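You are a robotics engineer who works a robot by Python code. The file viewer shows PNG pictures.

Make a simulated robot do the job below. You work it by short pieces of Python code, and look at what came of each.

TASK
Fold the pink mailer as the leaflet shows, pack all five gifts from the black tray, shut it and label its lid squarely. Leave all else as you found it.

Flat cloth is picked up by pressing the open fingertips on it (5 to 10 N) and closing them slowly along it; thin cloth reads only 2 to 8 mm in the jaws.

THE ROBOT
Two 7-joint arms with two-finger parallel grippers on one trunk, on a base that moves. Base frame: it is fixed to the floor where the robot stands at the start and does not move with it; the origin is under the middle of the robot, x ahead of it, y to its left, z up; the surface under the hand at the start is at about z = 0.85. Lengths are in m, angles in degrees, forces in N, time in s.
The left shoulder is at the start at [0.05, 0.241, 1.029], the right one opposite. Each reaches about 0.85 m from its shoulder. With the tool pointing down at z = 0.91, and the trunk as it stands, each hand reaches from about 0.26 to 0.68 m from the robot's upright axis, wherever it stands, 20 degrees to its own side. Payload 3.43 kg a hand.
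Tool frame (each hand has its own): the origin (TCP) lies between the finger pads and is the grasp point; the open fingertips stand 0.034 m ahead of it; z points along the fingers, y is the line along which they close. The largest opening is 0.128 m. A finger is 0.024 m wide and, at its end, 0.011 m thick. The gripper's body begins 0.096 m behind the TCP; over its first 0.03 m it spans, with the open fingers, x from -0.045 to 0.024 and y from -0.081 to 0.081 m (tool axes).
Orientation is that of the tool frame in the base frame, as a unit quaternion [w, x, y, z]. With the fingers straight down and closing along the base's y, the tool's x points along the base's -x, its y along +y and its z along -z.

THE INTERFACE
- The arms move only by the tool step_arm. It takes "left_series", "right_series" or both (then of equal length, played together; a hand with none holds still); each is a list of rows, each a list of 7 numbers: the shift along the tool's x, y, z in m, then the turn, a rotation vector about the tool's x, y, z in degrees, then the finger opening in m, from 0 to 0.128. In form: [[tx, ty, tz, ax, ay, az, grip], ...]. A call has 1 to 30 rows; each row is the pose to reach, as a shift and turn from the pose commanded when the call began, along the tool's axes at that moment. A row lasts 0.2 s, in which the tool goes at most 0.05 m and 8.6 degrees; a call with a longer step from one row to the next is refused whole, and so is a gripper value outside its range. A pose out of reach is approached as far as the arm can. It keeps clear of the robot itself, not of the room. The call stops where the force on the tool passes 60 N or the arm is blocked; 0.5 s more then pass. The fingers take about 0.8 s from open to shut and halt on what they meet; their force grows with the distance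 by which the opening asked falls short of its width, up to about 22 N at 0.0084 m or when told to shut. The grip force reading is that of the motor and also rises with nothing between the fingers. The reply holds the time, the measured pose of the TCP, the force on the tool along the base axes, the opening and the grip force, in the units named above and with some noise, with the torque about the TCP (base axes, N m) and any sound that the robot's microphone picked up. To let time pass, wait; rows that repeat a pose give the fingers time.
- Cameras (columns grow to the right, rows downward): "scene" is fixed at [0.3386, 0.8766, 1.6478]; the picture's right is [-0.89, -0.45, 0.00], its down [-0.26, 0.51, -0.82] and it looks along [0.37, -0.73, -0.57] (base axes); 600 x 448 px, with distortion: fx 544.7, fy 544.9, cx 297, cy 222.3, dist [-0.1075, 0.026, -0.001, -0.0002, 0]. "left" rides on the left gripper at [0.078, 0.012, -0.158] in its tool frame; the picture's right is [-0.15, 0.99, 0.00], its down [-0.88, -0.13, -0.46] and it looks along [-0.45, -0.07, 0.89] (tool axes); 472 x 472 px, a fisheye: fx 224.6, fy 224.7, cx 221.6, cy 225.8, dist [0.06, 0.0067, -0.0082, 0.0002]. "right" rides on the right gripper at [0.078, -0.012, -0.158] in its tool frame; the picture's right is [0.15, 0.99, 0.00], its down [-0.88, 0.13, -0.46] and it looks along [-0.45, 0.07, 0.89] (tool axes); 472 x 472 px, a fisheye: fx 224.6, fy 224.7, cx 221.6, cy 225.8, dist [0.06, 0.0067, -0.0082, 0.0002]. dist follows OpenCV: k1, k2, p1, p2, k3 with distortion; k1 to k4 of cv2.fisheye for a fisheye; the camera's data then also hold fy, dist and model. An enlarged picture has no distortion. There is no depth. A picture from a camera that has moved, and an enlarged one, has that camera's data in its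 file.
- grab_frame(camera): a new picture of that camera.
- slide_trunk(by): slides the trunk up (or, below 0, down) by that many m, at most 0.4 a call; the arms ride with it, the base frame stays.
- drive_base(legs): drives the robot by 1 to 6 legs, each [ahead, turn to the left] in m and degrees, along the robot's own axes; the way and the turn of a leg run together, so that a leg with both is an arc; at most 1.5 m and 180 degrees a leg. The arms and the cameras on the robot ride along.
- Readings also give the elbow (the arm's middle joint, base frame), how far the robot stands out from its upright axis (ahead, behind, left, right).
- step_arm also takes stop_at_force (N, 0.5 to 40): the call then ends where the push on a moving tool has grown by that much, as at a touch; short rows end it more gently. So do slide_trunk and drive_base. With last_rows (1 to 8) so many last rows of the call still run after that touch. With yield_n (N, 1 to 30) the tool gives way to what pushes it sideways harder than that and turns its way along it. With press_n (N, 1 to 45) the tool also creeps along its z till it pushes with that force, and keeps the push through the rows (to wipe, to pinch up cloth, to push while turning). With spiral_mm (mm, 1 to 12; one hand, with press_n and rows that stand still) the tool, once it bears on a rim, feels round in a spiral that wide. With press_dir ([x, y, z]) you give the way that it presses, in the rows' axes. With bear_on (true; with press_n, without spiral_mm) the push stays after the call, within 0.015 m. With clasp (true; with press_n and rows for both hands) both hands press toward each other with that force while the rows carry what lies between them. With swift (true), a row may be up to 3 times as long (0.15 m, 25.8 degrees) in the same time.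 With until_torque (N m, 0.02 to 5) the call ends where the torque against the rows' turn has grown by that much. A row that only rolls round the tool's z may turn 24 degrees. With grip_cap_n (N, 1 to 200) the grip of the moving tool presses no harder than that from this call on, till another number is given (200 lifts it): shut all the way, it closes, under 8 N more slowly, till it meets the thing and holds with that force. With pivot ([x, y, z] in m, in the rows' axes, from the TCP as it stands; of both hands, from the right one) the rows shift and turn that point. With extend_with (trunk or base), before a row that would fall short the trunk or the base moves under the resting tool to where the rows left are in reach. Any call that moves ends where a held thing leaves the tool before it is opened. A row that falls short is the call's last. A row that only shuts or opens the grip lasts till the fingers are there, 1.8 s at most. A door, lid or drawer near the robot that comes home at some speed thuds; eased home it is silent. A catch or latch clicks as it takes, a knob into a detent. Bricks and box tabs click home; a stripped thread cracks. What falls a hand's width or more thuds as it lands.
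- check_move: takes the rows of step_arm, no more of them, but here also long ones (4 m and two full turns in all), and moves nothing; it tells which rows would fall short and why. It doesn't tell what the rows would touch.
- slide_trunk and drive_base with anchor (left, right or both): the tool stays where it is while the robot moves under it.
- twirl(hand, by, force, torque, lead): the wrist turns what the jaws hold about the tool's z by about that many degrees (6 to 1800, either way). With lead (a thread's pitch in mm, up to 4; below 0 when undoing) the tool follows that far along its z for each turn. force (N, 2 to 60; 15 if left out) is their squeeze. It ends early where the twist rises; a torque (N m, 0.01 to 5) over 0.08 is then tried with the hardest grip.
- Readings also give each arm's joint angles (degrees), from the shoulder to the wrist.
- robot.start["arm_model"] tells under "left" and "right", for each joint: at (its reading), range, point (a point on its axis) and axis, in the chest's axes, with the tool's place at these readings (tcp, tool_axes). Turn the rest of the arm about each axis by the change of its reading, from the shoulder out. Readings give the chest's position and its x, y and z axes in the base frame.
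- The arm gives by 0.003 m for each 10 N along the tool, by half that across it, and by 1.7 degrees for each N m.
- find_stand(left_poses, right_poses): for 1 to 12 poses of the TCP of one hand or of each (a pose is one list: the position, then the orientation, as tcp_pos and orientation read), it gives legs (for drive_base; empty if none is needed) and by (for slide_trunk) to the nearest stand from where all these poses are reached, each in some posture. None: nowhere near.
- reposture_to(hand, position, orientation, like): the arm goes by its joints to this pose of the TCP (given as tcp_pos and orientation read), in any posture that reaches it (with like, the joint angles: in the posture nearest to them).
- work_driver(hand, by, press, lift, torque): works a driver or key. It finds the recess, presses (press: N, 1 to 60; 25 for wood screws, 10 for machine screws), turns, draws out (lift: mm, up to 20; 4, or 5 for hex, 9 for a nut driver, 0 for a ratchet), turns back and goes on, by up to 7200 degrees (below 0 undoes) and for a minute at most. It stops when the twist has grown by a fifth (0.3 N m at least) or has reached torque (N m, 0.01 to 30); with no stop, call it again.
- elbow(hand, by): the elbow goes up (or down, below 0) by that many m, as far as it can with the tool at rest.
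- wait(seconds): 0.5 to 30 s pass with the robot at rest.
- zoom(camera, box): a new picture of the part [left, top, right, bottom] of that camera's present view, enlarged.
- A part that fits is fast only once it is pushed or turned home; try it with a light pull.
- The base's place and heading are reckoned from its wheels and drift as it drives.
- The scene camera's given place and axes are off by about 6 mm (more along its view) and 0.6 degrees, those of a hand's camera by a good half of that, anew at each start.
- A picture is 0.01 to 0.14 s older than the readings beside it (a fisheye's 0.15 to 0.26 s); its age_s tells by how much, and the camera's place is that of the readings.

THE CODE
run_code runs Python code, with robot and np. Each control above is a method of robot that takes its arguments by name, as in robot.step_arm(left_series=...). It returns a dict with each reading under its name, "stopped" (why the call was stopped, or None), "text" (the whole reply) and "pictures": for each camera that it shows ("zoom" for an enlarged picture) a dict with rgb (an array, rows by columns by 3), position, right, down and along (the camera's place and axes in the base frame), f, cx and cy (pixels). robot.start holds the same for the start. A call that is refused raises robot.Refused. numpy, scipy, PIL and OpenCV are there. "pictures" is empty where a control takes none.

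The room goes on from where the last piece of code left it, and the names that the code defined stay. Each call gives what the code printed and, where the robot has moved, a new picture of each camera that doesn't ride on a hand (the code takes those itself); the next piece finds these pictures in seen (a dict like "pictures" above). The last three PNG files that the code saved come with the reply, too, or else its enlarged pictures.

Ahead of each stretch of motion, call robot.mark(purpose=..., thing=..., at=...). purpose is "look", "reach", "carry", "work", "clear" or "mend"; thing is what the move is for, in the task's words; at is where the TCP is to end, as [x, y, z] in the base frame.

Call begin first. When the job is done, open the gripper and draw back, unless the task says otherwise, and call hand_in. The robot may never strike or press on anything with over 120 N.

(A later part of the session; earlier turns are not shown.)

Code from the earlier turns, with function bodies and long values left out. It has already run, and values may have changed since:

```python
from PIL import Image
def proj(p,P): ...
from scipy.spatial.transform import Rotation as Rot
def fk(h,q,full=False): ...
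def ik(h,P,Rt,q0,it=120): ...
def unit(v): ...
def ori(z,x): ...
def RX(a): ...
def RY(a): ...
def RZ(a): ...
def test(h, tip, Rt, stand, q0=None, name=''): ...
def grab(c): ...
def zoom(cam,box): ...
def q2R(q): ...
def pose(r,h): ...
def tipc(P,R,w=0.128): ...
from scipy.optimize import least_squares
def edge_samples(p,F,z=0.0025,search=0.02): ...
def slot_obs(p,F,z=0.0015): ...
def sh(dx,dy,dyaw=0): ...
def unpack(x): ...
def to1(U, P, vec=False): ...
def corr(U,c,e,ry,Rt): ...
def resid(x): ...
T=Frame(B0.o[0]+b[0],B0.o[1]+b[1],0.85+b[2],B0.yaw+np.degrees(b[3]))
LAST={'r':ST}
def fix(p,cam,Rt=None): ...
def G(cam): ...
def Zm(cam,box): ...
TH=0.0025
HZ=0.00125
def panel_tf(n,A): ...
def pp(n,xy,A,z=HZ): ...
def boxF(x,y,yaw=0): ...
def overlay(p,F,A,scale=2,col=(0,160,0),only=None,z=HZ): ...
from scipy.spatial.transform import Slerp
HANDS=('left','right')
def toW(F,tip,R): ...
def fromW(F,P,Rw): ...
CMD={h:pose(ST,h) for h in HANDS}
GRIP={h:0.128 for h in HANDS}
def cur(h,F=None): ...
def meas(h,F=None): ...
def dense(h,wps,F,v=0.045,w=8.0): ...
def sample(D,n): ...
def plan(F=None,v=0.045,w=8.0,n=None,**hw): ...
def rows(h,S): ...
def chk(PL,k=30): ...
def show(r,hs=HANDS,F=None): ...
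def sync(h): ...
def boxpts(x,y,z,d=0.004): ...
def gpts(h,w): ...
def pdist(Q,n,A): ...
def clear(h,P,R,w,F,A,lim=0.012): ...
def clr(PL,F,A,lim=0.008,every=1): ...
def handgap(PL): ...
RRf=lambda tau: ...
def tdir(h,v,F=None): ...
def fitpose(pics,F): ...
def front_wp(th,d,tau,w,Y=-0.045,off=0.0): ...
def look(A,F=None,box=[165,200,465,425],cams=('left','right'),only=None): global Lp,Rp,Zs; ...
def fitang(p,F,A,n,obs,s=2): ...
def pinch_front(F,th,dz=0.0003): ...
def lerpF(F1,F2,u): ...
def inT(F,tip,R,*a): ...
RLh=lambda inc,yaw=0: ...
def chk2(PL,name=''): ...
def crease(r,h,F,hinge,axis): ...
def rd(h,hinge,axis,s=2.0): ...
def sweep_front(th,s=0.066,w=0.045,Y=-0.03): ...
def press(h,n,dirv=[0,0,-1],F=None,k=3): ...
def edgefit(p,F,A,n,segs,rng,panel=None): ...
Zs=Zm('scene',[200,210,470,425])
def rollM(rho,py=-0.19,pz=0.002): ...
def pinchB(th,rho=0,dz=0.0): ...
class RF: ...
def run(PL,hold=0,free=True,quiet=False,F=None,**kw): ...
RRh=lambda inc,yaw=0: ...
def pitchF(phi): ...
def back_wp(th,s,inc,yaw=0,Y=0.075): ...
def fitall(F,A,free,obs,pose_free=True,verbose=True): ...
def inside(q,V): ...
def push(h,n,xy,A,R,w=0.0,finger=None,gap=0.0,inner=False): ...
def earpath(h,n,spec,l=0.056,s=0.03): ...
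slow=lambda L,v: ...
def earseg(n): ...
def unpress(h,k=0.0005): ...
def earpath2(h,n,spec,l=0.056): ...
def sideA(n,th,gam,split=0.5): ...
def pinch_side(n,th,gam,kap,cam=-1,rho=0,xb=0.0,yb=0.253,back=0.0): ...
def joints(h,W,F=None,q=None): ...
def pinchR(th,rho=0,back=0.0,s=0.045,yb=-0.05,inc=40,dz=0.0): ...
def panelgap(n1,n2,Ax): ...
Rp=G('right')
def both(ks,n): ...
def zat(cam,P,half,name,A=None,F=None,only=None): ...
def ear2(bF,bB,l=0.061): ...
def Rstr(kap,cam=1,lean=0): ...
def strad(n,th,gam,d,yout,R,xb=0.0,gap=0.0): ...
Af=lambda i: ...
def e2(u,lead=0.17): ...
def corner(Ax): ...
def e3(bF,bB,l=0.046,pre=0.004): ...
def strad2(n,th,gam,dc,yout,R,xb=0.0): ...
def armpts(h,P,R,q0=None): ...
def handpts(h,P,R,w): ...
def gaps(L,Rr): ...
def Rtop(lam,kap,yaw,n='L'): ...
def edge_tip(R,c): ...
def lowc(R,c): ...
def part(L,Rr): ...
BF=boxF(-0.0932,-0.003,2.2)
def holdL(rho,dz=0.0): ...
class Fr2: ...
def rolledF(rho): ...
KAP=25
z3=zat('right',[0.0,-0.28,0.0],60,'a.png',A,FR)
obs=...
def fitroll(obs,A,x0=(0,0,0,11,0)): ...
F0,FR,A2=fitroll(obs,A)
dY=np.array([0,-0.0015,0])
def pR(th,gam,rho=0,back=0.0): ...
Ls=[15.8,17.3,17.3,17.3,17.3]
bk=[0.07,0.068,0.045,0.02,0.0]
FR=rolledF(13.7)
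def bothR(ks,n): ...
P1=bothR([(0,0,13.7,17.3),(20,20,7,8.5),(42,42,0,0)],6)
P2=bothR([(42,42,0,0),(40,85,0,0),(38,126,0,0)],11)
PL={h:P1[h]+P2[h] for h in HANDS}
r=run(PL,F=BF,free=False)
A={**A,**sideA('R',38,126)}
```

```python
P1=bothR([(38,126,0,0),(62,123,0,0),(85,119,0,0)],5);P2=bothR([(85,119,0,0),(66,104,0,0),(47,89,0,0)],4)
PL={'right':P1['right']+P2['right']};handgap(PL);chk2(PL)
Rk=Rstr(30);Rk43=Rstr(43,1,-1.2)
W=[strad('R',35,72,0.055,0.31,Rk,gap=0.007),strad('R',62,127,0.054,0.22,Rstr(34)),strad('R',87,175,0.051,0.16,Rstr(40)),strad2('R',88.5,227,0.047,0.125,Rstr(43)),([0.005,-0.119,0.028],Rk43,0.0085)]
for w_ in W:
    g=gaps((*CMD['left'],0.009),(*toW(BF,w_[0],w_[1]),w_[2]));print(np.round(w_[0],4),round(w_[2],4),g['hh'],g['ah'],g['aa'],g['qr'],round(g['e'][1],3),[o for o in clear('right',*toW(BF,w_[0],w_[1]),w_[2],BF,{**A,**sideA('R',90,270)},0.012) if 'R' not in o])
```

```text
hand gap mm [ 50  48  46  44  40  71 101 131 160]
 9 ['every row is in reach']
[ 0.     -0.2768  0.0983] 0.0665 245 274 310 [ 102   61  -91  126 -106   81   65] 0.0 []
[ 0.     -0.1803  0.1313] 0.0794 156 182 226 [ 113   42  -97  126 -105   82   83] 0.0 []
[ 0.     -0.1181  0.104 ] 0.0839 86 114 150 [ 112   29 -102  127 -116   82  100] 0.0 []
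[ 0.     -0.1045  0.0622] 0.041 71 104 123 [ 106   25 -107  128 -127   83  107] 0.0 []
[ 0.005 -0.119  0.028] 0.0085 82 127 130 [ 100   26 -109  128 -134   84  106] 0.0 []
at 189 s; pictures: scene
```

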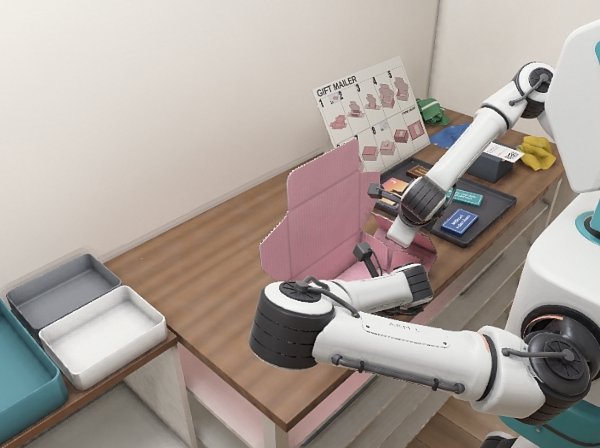

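```python
robot.mark(purpose='work',thing='pink mailer: right side wall up',at=[float(x) for x in P1['right'][-1][0]])
r=run({'right':P1['right']},F=BF,free=False,stop_at_force=14)
if not r['stopped']:
    Rp=G('right');Image.fromarray(overlay(Rp,BF,{**A,**sideA('R',85,119)})).save('a.png')
    r=run({'right':P2['right']},F=BF,free=False,quiet=True)
    t1,R0=pR(47,89,0,0.056)
    robot.mark(purpose='reach',thing='pink mailer: right inner wall',at=[float(x) for x in toW(BF,W[0][0],Rk)[0]])
    r=run({'right':[(*CMD['right'],0.03)]},quiet=True,free=False,F=BF)
    PL=plan(F=BF,v=0.035,right=[(t1,R0,0.04),([-0.008,-0.265,0.158],Rk,0.066)])
    r=run(PL,F=BF)
    A={**A,**sideA('R',35,72)};look(A,cams=('right',))
```

```text
left tip [0.0045 0.1185 0.0248] err mm [-0.7 -1.4  1.3] 1.2deg F [-2.   1.3  0.5] w 0.0092 gf 21.7 q [ 109   41 -122  137 -139   77  109]
right tip [-0.0003 -0.111   0.1263] err mm [-0.3 -2.2 -1. ] 0.6deg F [ 2.6 -1.8  1.1] w 0.0023 gf 22.0 q [ 126    0 -113   97  -84   92   78]
t 192.2 stopped: None ["right joints allow a turn about the tool's z of: [90.0, -250.0]"]
left tip [0.0044 0.119  0.0235] err mm [-0.9 -0.9 -0. ] 0.6deg F [0.2 0.8 1.4] w 0.0092 gf 21.8 q [ 109   41 -122  137 -138   77  109]
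right tip [-0.0068 -0.2648  0.1591] err mm [0.4 0.1 0.4] 0.4deg F [ 0.2 -0.3 -0.5] w 0.0666 gf 0.0 q [ 131   55 -112  124  -91   75   65]
t 195.4 stopped: None ["right joints allow a turn about the tool's z of: [100.0, -230.0]"]
at 195 s; pictures: scene, a.png, r.png, s.png
```

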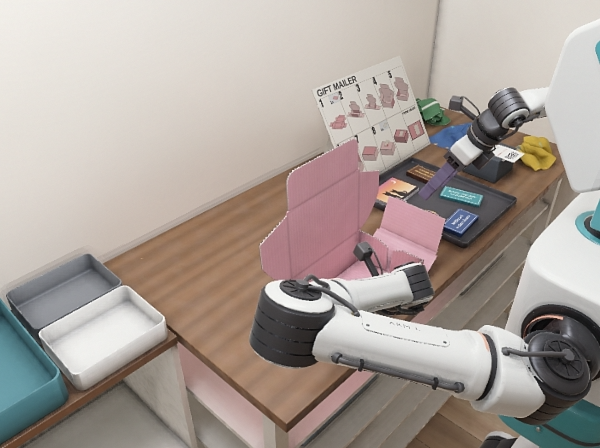

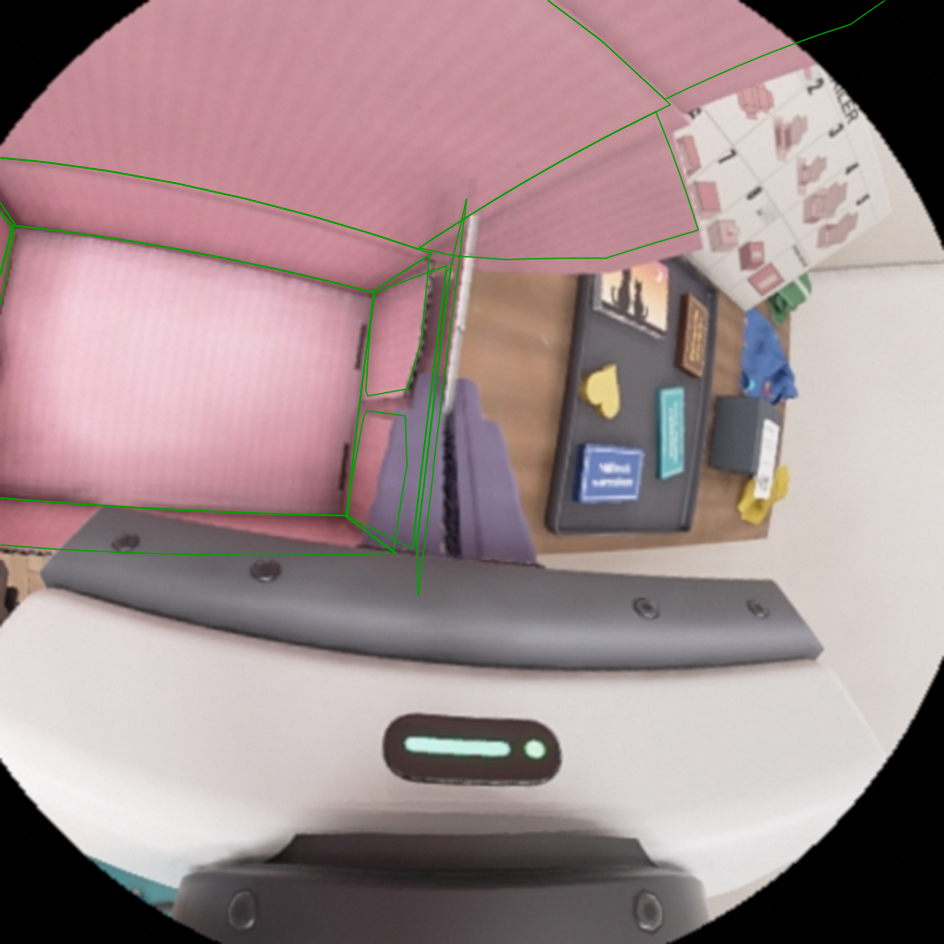

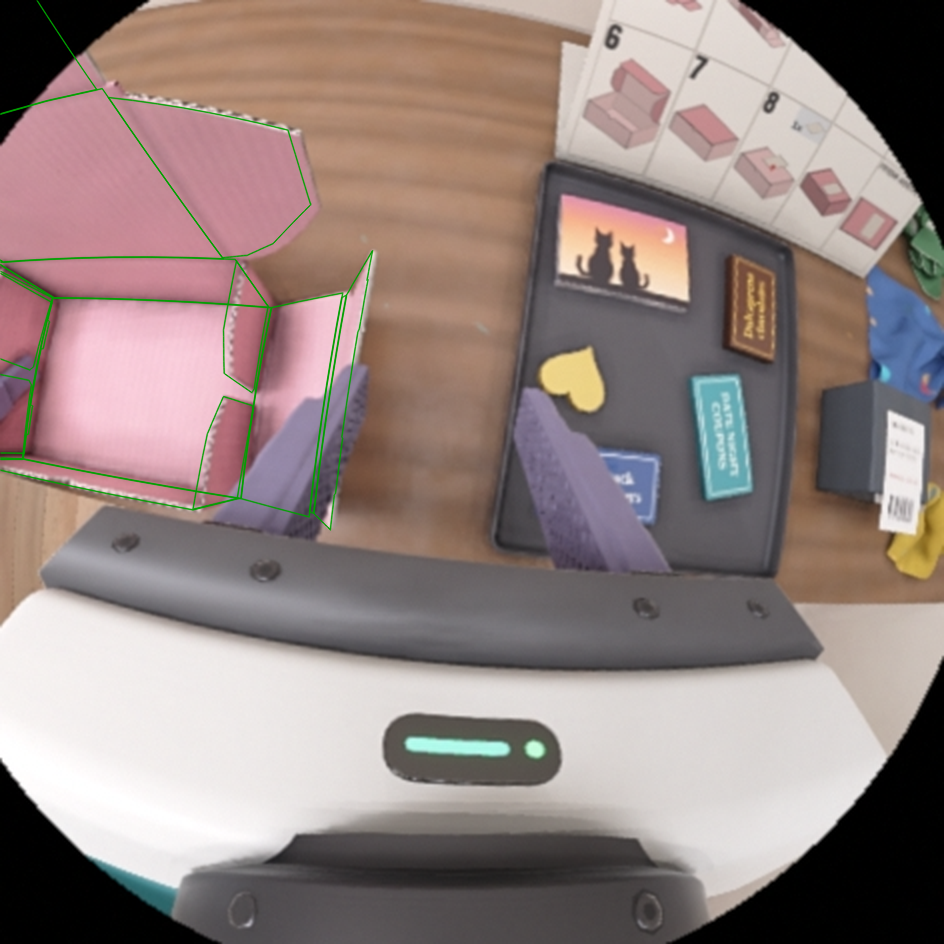

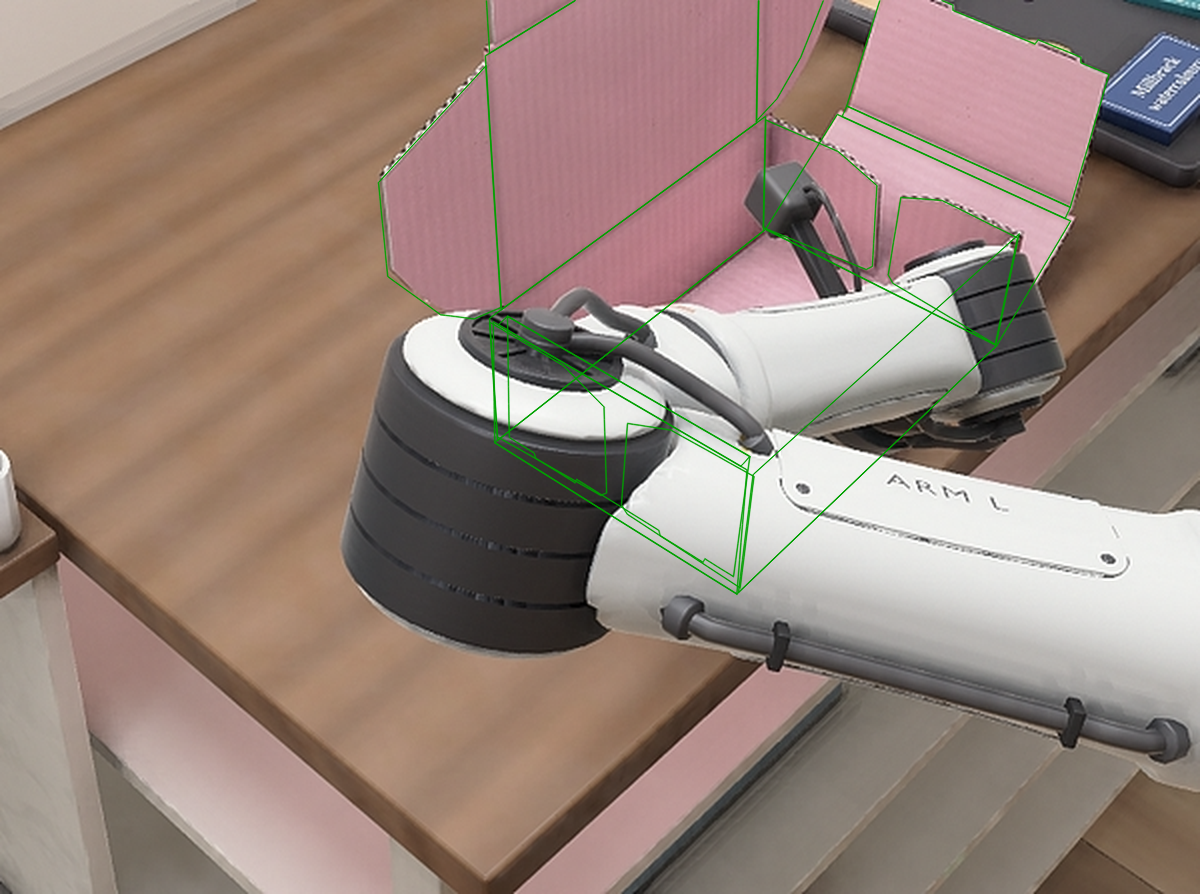

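```python
KEEP={}
KEEP['tray1']=zat('right',BF.l(T.w([0.0,-0.47,0.015])),85,'t1.png');KEEP['lab1']=zat('right',BF.l(T.w([-0.05,-0.75,0.07])),45,'t2.png');KEEP['r1']=Rp
xb=0.004
t3,_,w3=strad('R',35,72,0.055,0.312,Rk,xb,gap=0.007)
KP=[(42,86,0.056,0.285,31),(52,107,0.057,0.25,33),(62,127,0.056,0.22,35),(73,148,0.055,0.19,37),(83,165,0.054,0.168,39)]
W=[([-0.002,t3[1],0.142],Rk,w3,0.035),(t3,Rk,w3,0.03)]+[(*strad('R',a,b,d,y,Rstr(k),xb),0.02) for a,b,d,y,k in KP]
PL=plan(F=BF,right=W)
robot.mark(purpose='work',thing='pink mailer: right inner wall over',at=[float(x) for x in PL['right'][-1][0]])
r=run(PL,F=BF,free=False)
A={**A,**sideA('R',83,165)};look(A,cams=('right',))
z2=zat('left',[0,-0.1,0.06],60,'a.png',A)
```

```text
left tip [0.0043 0.1193 0.0233] err mm [-0.9 -0.6 -0.2] 0.6deg F [0.6 1.9 0.9] w 0.0092 gf 22.0 q [ 109   41 -122  137 -138   77  109]
right tip [ 0.0025 -0.1254  0.1129] err mm [-1.5  0.1 -1. ] 0.3deg F [0.1 0.1 0.6] w 0.088 gf 0.0 q [ 123   28 -112  126 -109   72  100]
t 198.4 stopped: None ["right joints allow a turn about the tool's z of: [100.0, -280.0]"]
at 198 s; pictures: scene, r.png, s.png, a.png
```

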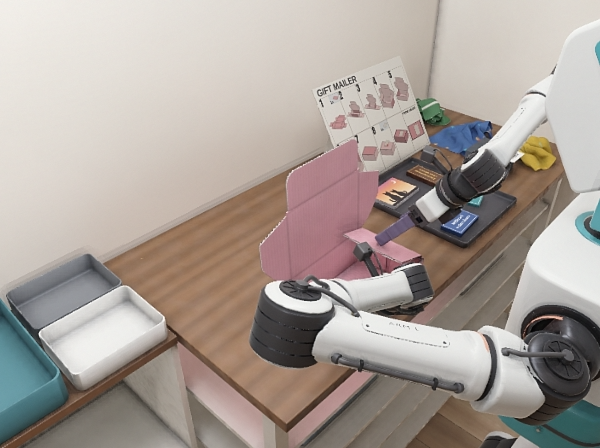

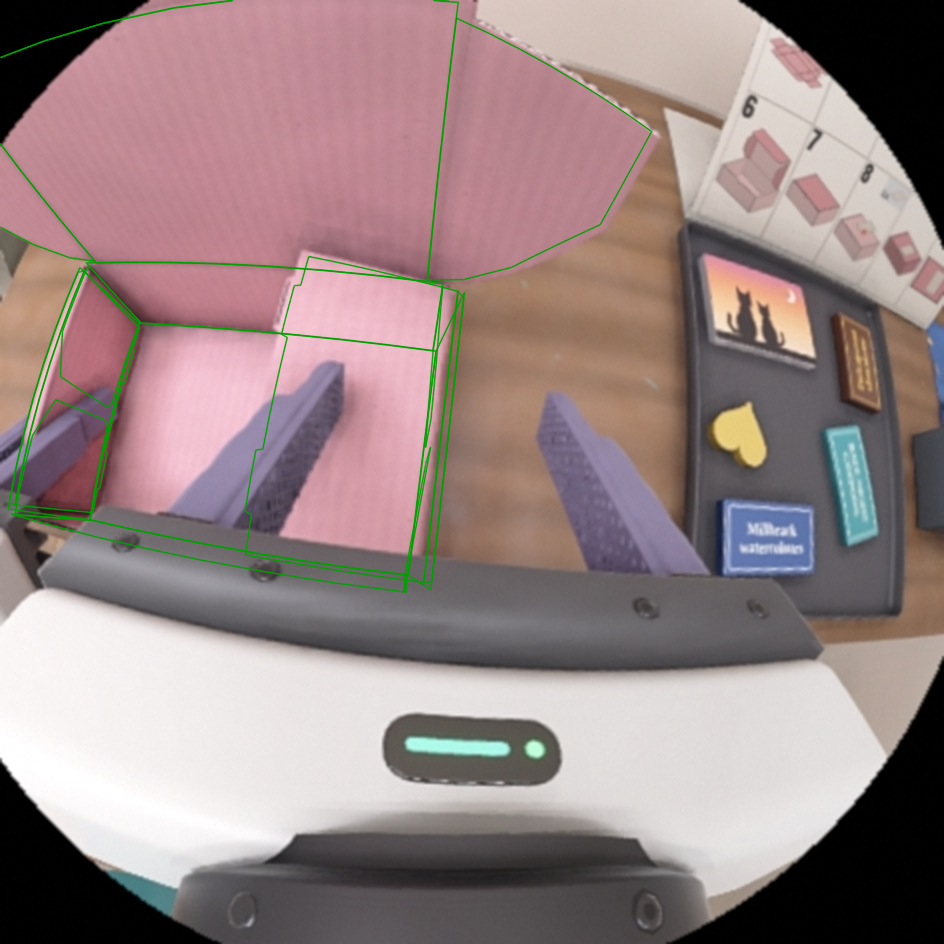

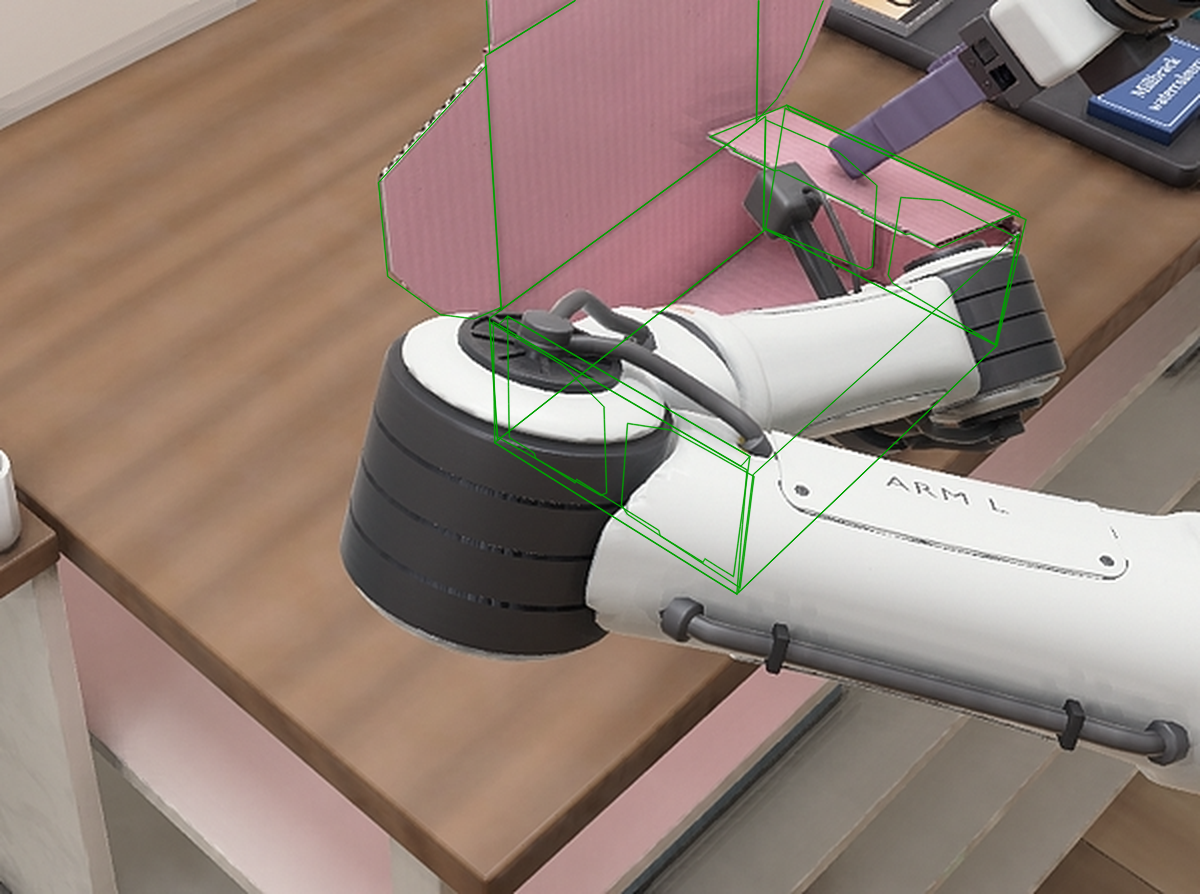

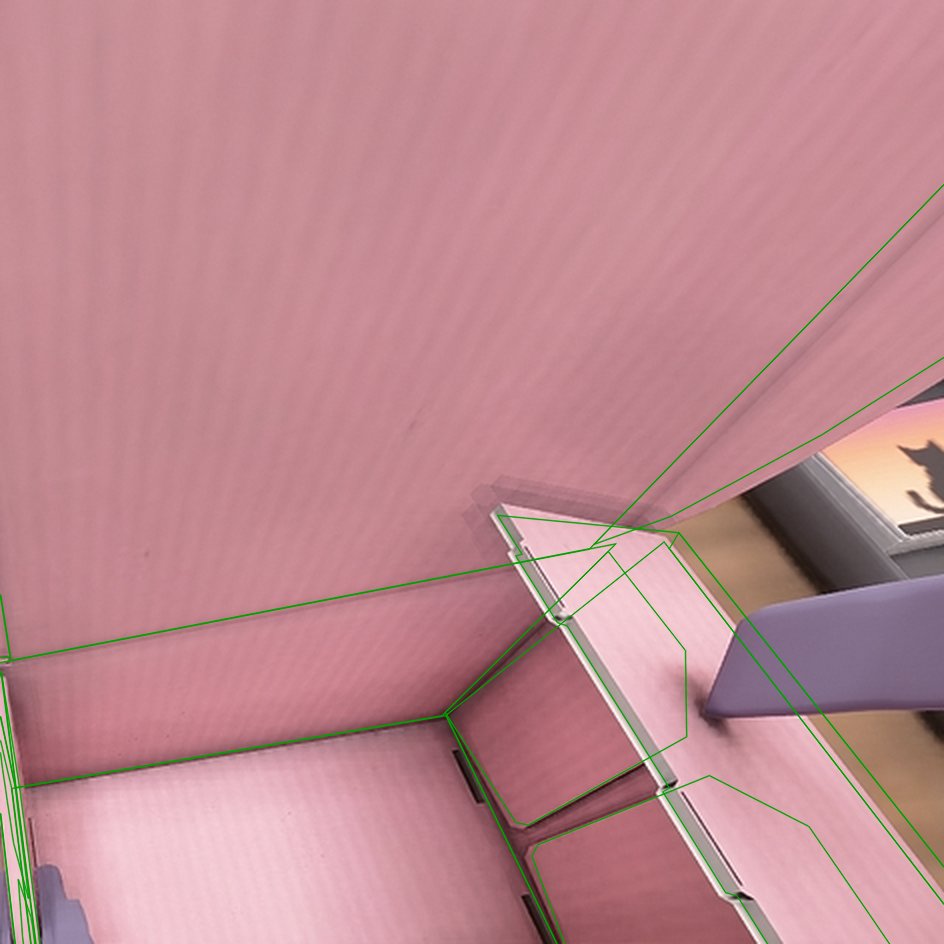

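```python
R43=Rstr(43);Rk43=Rstr(43,1,-1.2)
KP=[(88,190,0.046,0.15,42),(88,203,0.046,0.137,43),(88.5,215,0.047,0.128,43),(88.5,227,0.048,0.125,43),(89,238,0.051,0.1243,43)]
W=[(*strad('R',87,175,0.052,0.16,Rstr(41),xb),0.012)]+[(*strad2('R',a,b,d,y,Rstr(k),xb),0.012) for a,b,d,y,k in KP]
W+=[(*strad2('R',89,247,0.054,0.1238,R43,xb),0.007),(*strad2('R',89.5,256,0.058,0.1232,R43,xb),0.007),(*strad2('R',90,264,0.061,0.1232,Rk43,xb),0.007),([xb,-0.119,0.028],Rk43,0.0085,0.007)]
for w_ in W: print(np.round(w_[0],4),round(w_[2],4))
PL=plan(F=BF,right=W);handgap(PL)
robot.mark(purpose='work',thing='pink mailer: right inner wall over',at=[float(x) for x in PL['right'][-1][0]])
r=run(PL,F=BF,free=False,stop_at_force=13)
A={**A,'earFR':90,'earBR':90,**sideA('R',90,271.4)};look(A,cams=('right',),box=None)
z2=zat('left',[0,-0.11,0.04],45,'a.png');z3=zat('right',[0.04,-0.115,0.04],60,'b.png')
```

```text
[ 0.004  -0.1176  0.1042] 0.0849
[ 0.004  -0.1117  0.0908] 0.0766
[ 0.004  -0.1063  0.0802] 0.0614
[ 0.004  -0.1031  0.0705] 0.0499
[ 0.004  -0.1042  0.0615] 0.0416
[ 0.004  -0.1061  0.0525] 0.0363
[ 0.004  -0.1087  0.0454] 0.0301
[ 0.004  -0.1115  0.038 ] 0.0234
[ 0.004  -0.1148  0.0331] 0.0165
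[ 0.004 -0.119  0.028] 0.0085
hand gap mm [86 80 75 71 70 73 75 77 78 82]
left tip [0.0045 0.1211 0.0229] err mm [-0.7  1.2 -0.6] 0.8deg F [-0.3  2.2  0.2] w 0.0092 gf 22.0 q [ 109   42 -122  137 -138   77  109]
right tip [ 0.003  -0.1133  0.0426] err mm [0.1 0.4 0.1] 1.1deg F [-1.6 -2.2 -1.1] w 0.02 gf 7.6 q [ 114   22 -119  128 -128   74  114]
t 202.6 stopped: stopped in row 9 (right hand): the force on the tool changed by as much as was asked; the commanded pose now lies on the row's line, as far along as the tool got ["right joints allow a turn about the tool's z of: [110.0, -320.0]", "stopped in row 9 (right hand): the force on the tool changed by as much as was asked; the commanded pose now lies on the row's line, as far along as the tool got"]
at 203 s; pictures: scene, r.png, a.png, b.png
```

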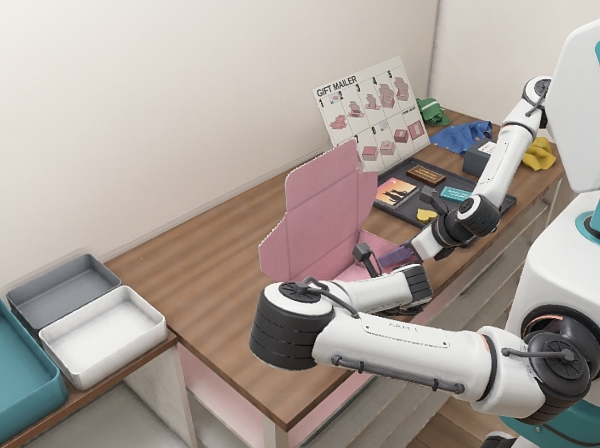

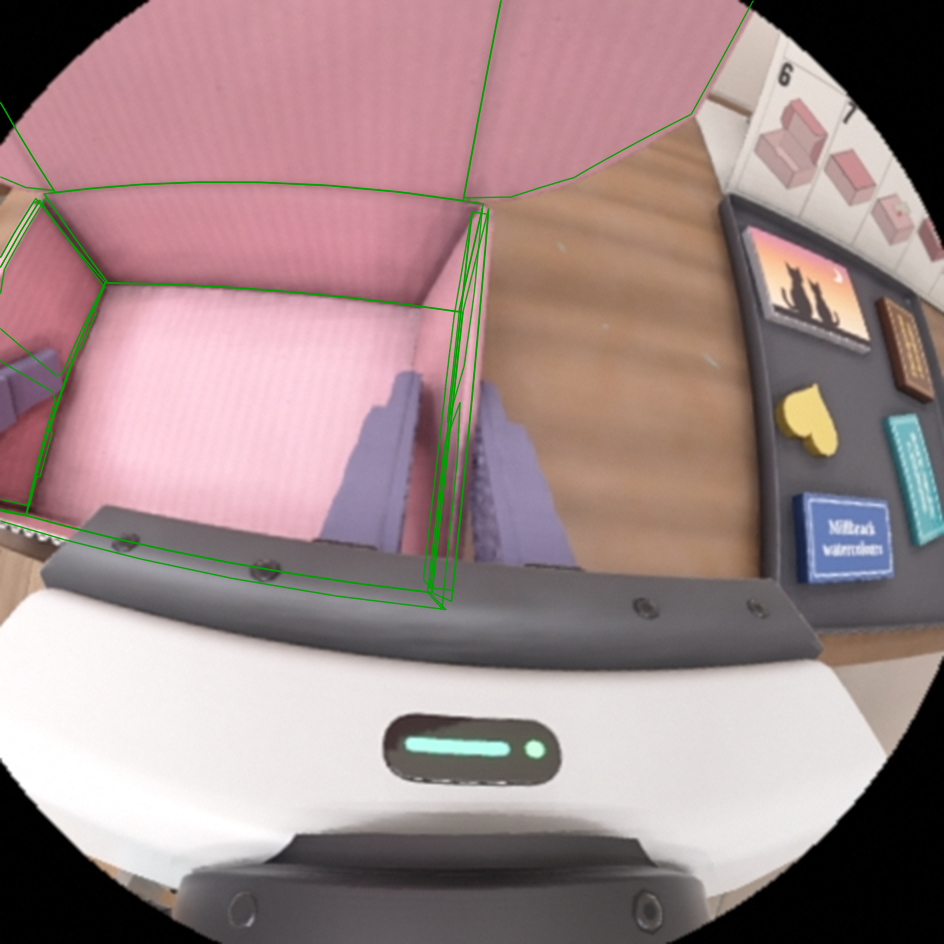

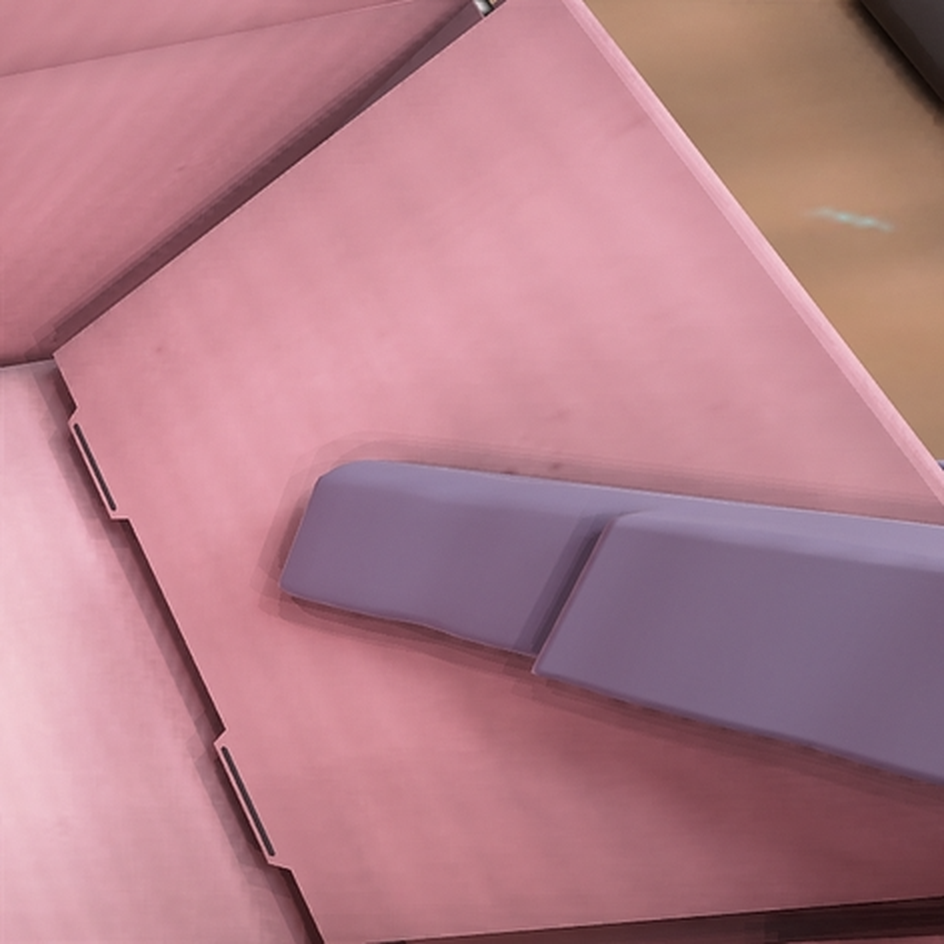

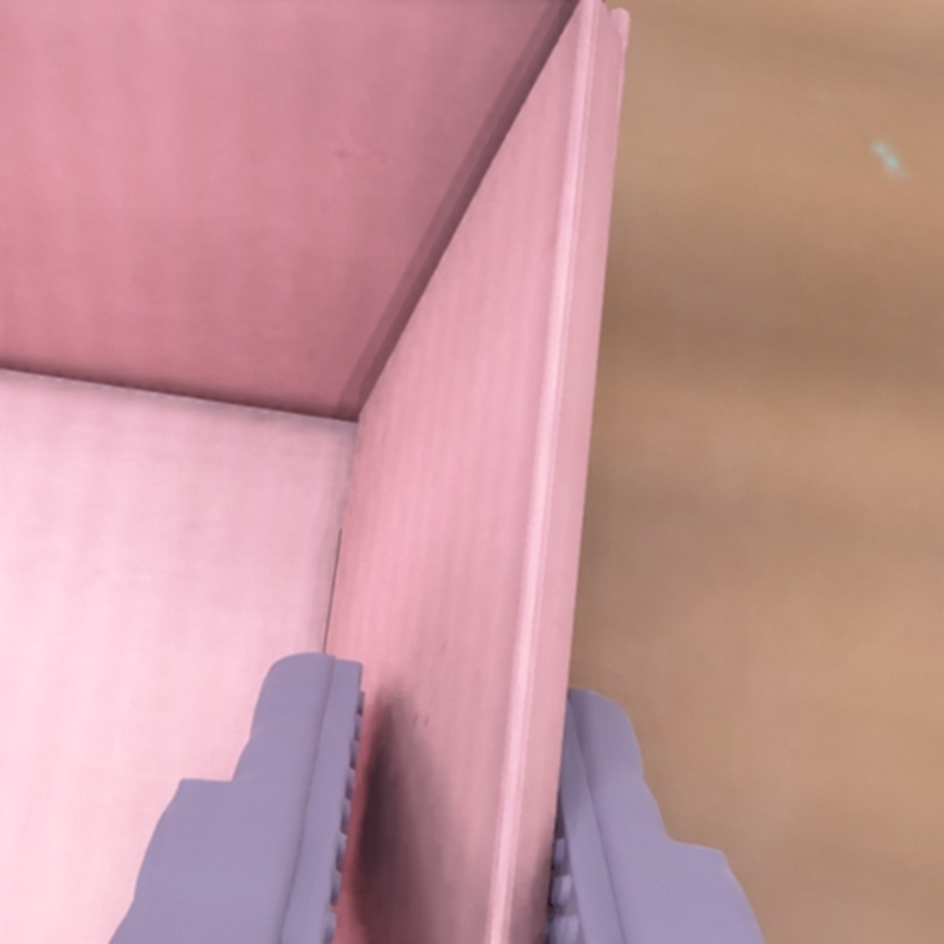

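```python
sync('right');GRIP['right']=0.02
S=[(*toW(BF,[xb,y,z],Rk43),w) for y,z,w in [(-0.1145,0.038,0.015),(-0.1162,0.033,0.011),(-0.118,0.029,0.0),(-0.1188,0.026,0.0),(-0.1188,0.026,0.0)]]
robot.mark(purpose='work',thing='pink mailer: right inner wall out against the ears',at=[float(x) for x in S[-1][0]])
r=run({'right':S},F=BF,free=False,grip_cap_n=13)
z3=zat('right',[0.045,-0.116,0.03],40,'b.png');z2=zat('left',[0,-0.11,0.04],45,'a.png');z1=zat('right',[0.075,-0.117,0.086],18,'c.png')
```

```text
left tip [0.0047 0.121  0.0228] err mm [-0.5  1.2 -0.7] 0.8deg F [0.3 3.2 0.2] w 0.0092 gf 21.7 q [ 109   42 -122  137 -138   77  109]
right tip [ 0.0044 -0.1176  0.0329] err mm [0.4 1.2 6.9] 1.0deg F [-0.7 -4.8 11.4] w 0.0116 gf 11.4 q [ 112   22 -120  128 -131   74  115]
t 204.0 stopped: None ["right joints allow a turn about the tool's z of: [100.0, -310.0]"]
at 205 s; pictures: scene, b.png, a.png, c.png
```

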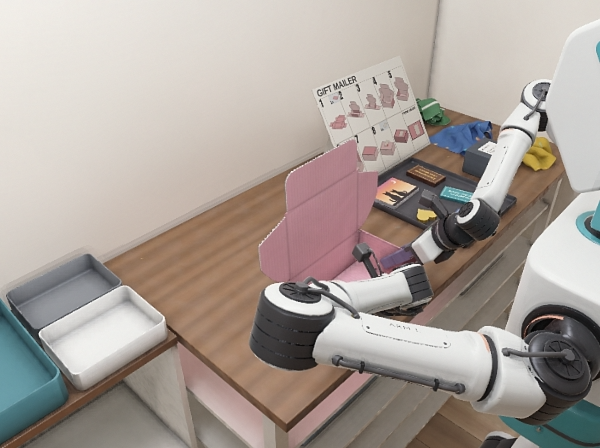

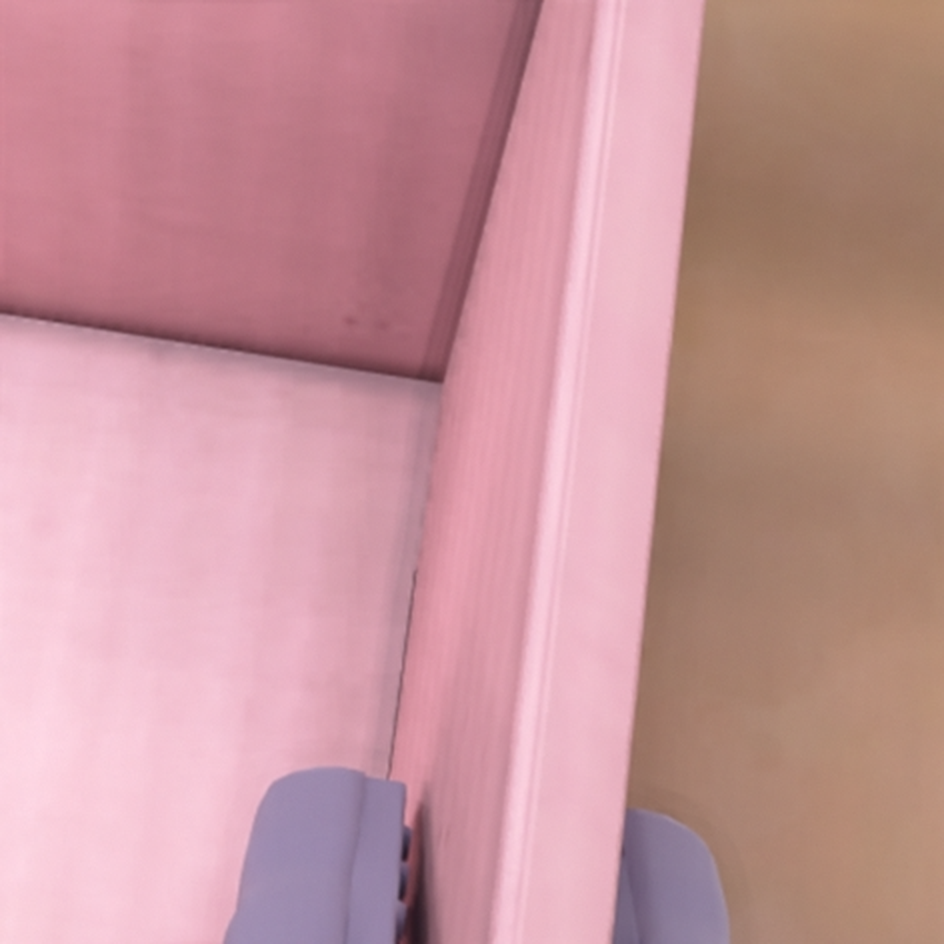

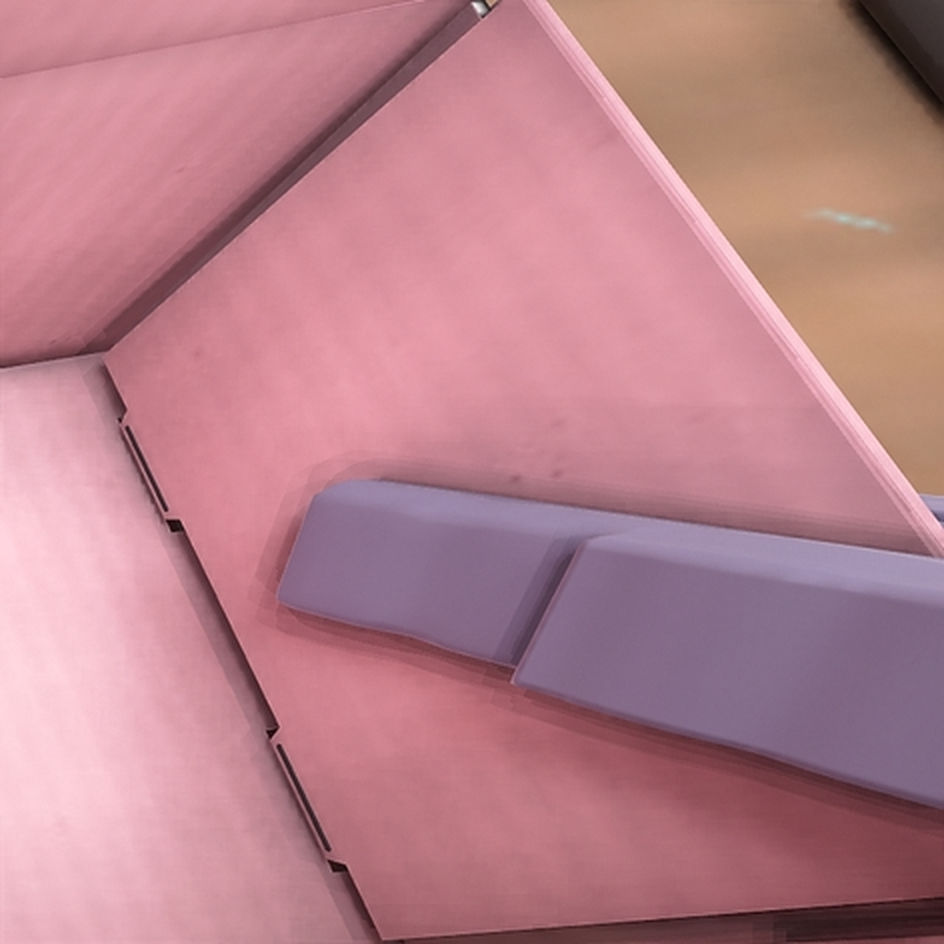

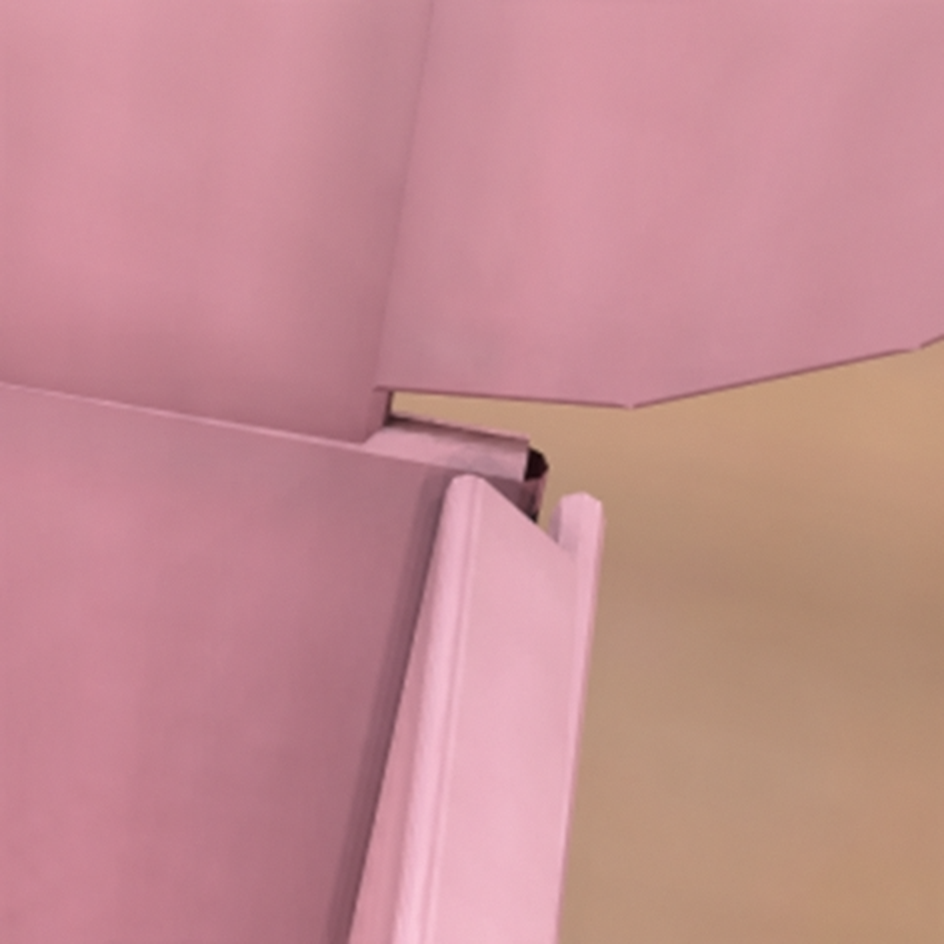

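```python
S=[(*toW(BF,[xb,-0.1188,z],Rk43),0.0) for z in (0.030,0.031,0.031,0.029)]
r=run({'right':S},F=BF,free=False,grip_cap_n=200)
z3=zat('right',[0.045,-0.116,0.03],40,'b.png');z2=zat('left',[0,-0.11,0.04],45,'a.png')
A={**A,'sideR':90,'spineR':50,'innerR':130}
tl,Rl=cur('left',BF);RtL=RLh(45,3);tt=edge_tip(RtL,[0.006,-0.1165,0.0985])
sl=Slerp([0,1],Rot.from_matrix([Rl,RtL]))
GL=GRIP['left'];GRIP['left']=0.028
PLl=plan(F=BF,left=[([-0.035,0.1185,0.102],Rl,0.028,0.04),([-0.01,0.05,0.125],sl(0.62).as_matrix(),0.0),([0.0,-0.05,0.125],sl(0.97).as_matrix(),0.0),(tt,RtL,0.0,0.03)])
GRIP['left']=GL
clr(PLl,BF,A,0.007)
Rr=(*pose(LAST['r'],'right'),0.009)
for s in PLl['left']: print(part(s,Rr)[0],end=' ')
print(part((*toW(BF,tt-[0,-0.002,0.014],RtL),0.0),Rr));chk2(PLl)
```

```text
left tip [0.0064 0.1193 0.0238] err mm [ 1.2 -0.6  0.3] 0.9deg F [ 0.8  3.6 -0.6] w 0.0092 gf 21.7 q [ 109   42 -122  137 -139   77  109]
right tip [ 0.0053 -0.1183  0.0322] err mm [1.3 0.5 3.2] 1.0deg F [ 0.1 -3.5  3.3] w 0.0085 gf 21.7 q [ 112   22 -120  128 -131   74  115]
t 206.1 stopped: None ["right joints allow a turn about the tool's z of: [110.0, -310.0]"]
(84, 'body', 'body') (85, 'body', 'body') (89, 'body', 'body') (93, 'body', 'body') (97, 'body', 'body') (102, 'body', 'body') (107, 'body', 'body') (103, 'f+', 'body') (98, 'f+', 'body') (83, 'f+', 'body') (67, 'f+', 'body') (58, 'f+', 'body') (52, 'f+', 'body') (47, 'f+', 'f-') (30, 'f+', 'f-') (27, 'f+', 'f+') [(17, 'f+', 'f-'), (18, 'f+', 'f+')]
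 16 ['left hand would fall short: row 3, 4 (row 3: joint 4 at its end (1 is at the shoulder); short by 0.014 m and 5.0 degrees; another posture of the arm reaches the last pose']
at 206 s; pictures: scene, b.png, a.png
```

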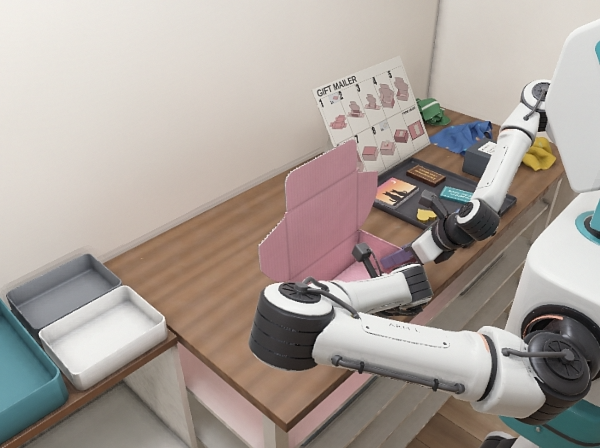

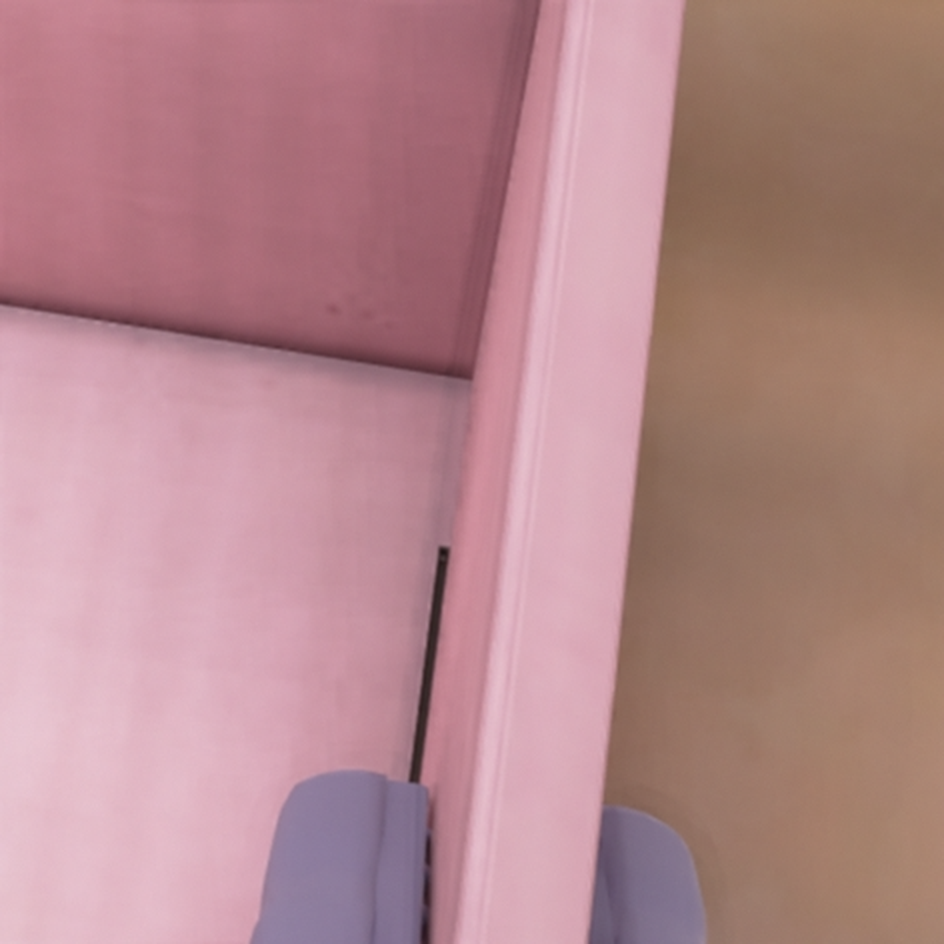

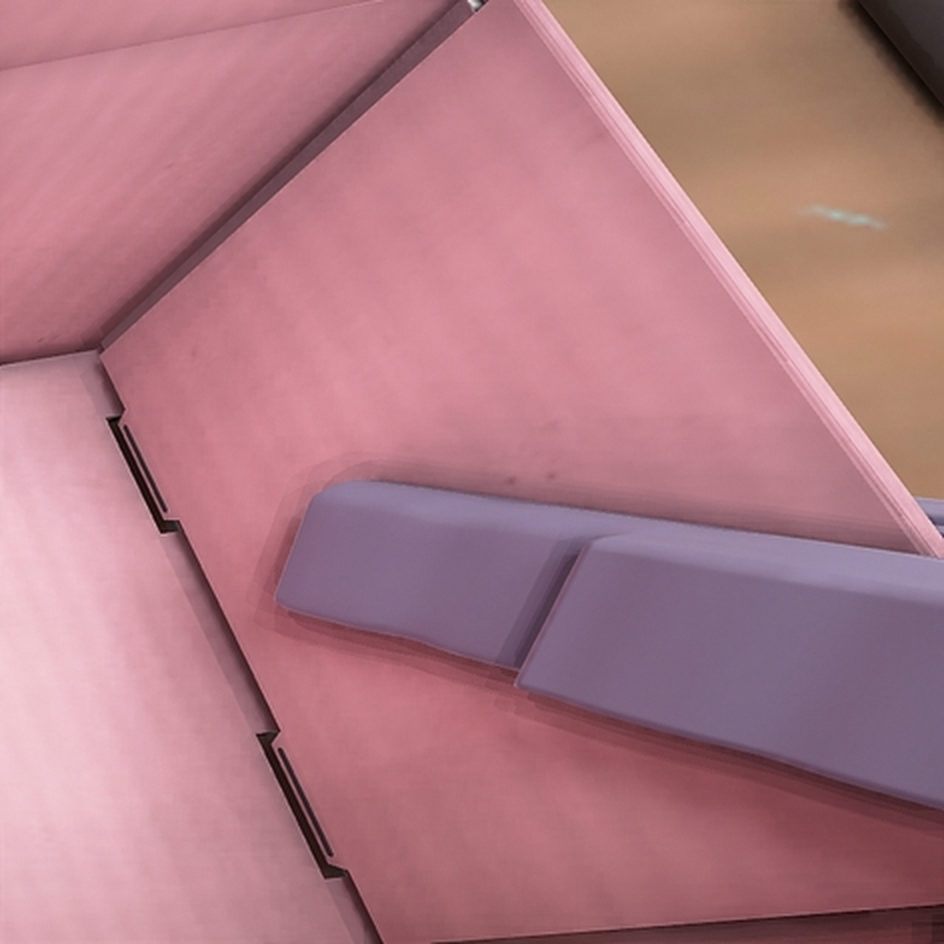

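```python
R36=Rstr(36,1,1.5);sl=Slerp([0,1],Rot.from_matrix([R36,RtL]))
GL=GRIP['left'];GRIP['left']=0.028
PLl=plan(F=BF,left=[([0.004,0.1185,0.104],R36,0.028,0.04),([0.0,0.05,0.125],sl(0.62).as_matrix(),0.0),([0.0,-0.05,0.125],sl(0.97).as_matrix(),0.0),(tt,RtL,0.0,0.03)])
GRIP['left']=GL
clr(PLl,BF,A,0.007);handgap(PLl)
ck=robot.check_move(left_series=rows('left',PLl['left']));print(ck['text'][:200])
if 'every row is in reach' in ck['text']:
    robot.mark(purpose='reach',thing='pink mailer: top of the right wall',at=[float(x) for x in PLl['left'][-1][0]])
    r=run({'left':[(*CMD['left'],0.028)]},quiet=True,free=False,F=BF)
    r=run(PLl,F=BF)
    look(A,box=None,cams=('right',))
    z2=zat('right',[0.0,-0.112,0.088],40,'b.png',A);z1=zat('right',[0.0,0.115,0.04],50,'a.png')
```

```text
hand gap mm [ 82  83  87  93  98 103 108 110 103  87  71  60  52  50  34  29]
every row is in reach
left tip [ 0.0048 -0.1235  0.1082] err mm [-0.7  0.5  0.6] 0.4deg F [0.2 0.8 0.3] w 0.0 gf 15.3 q [100  30 -98  96 -62  44 -28]
right tip [ 0.0047 -0.117   0.0317] err mm [0.7 1.8 2.7] 0.7deg F [ 1.5 -0.9  5.5] w 0.0086 gf 22.1 q [ 112   21 -121  128 -131   74  116]
t 210.5 stopped: None ["left joints allow a turn about the tool's z of: [150.0, -260.0]"]
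at 210 s; pictures: scene, r.png, b.png, a.png
```

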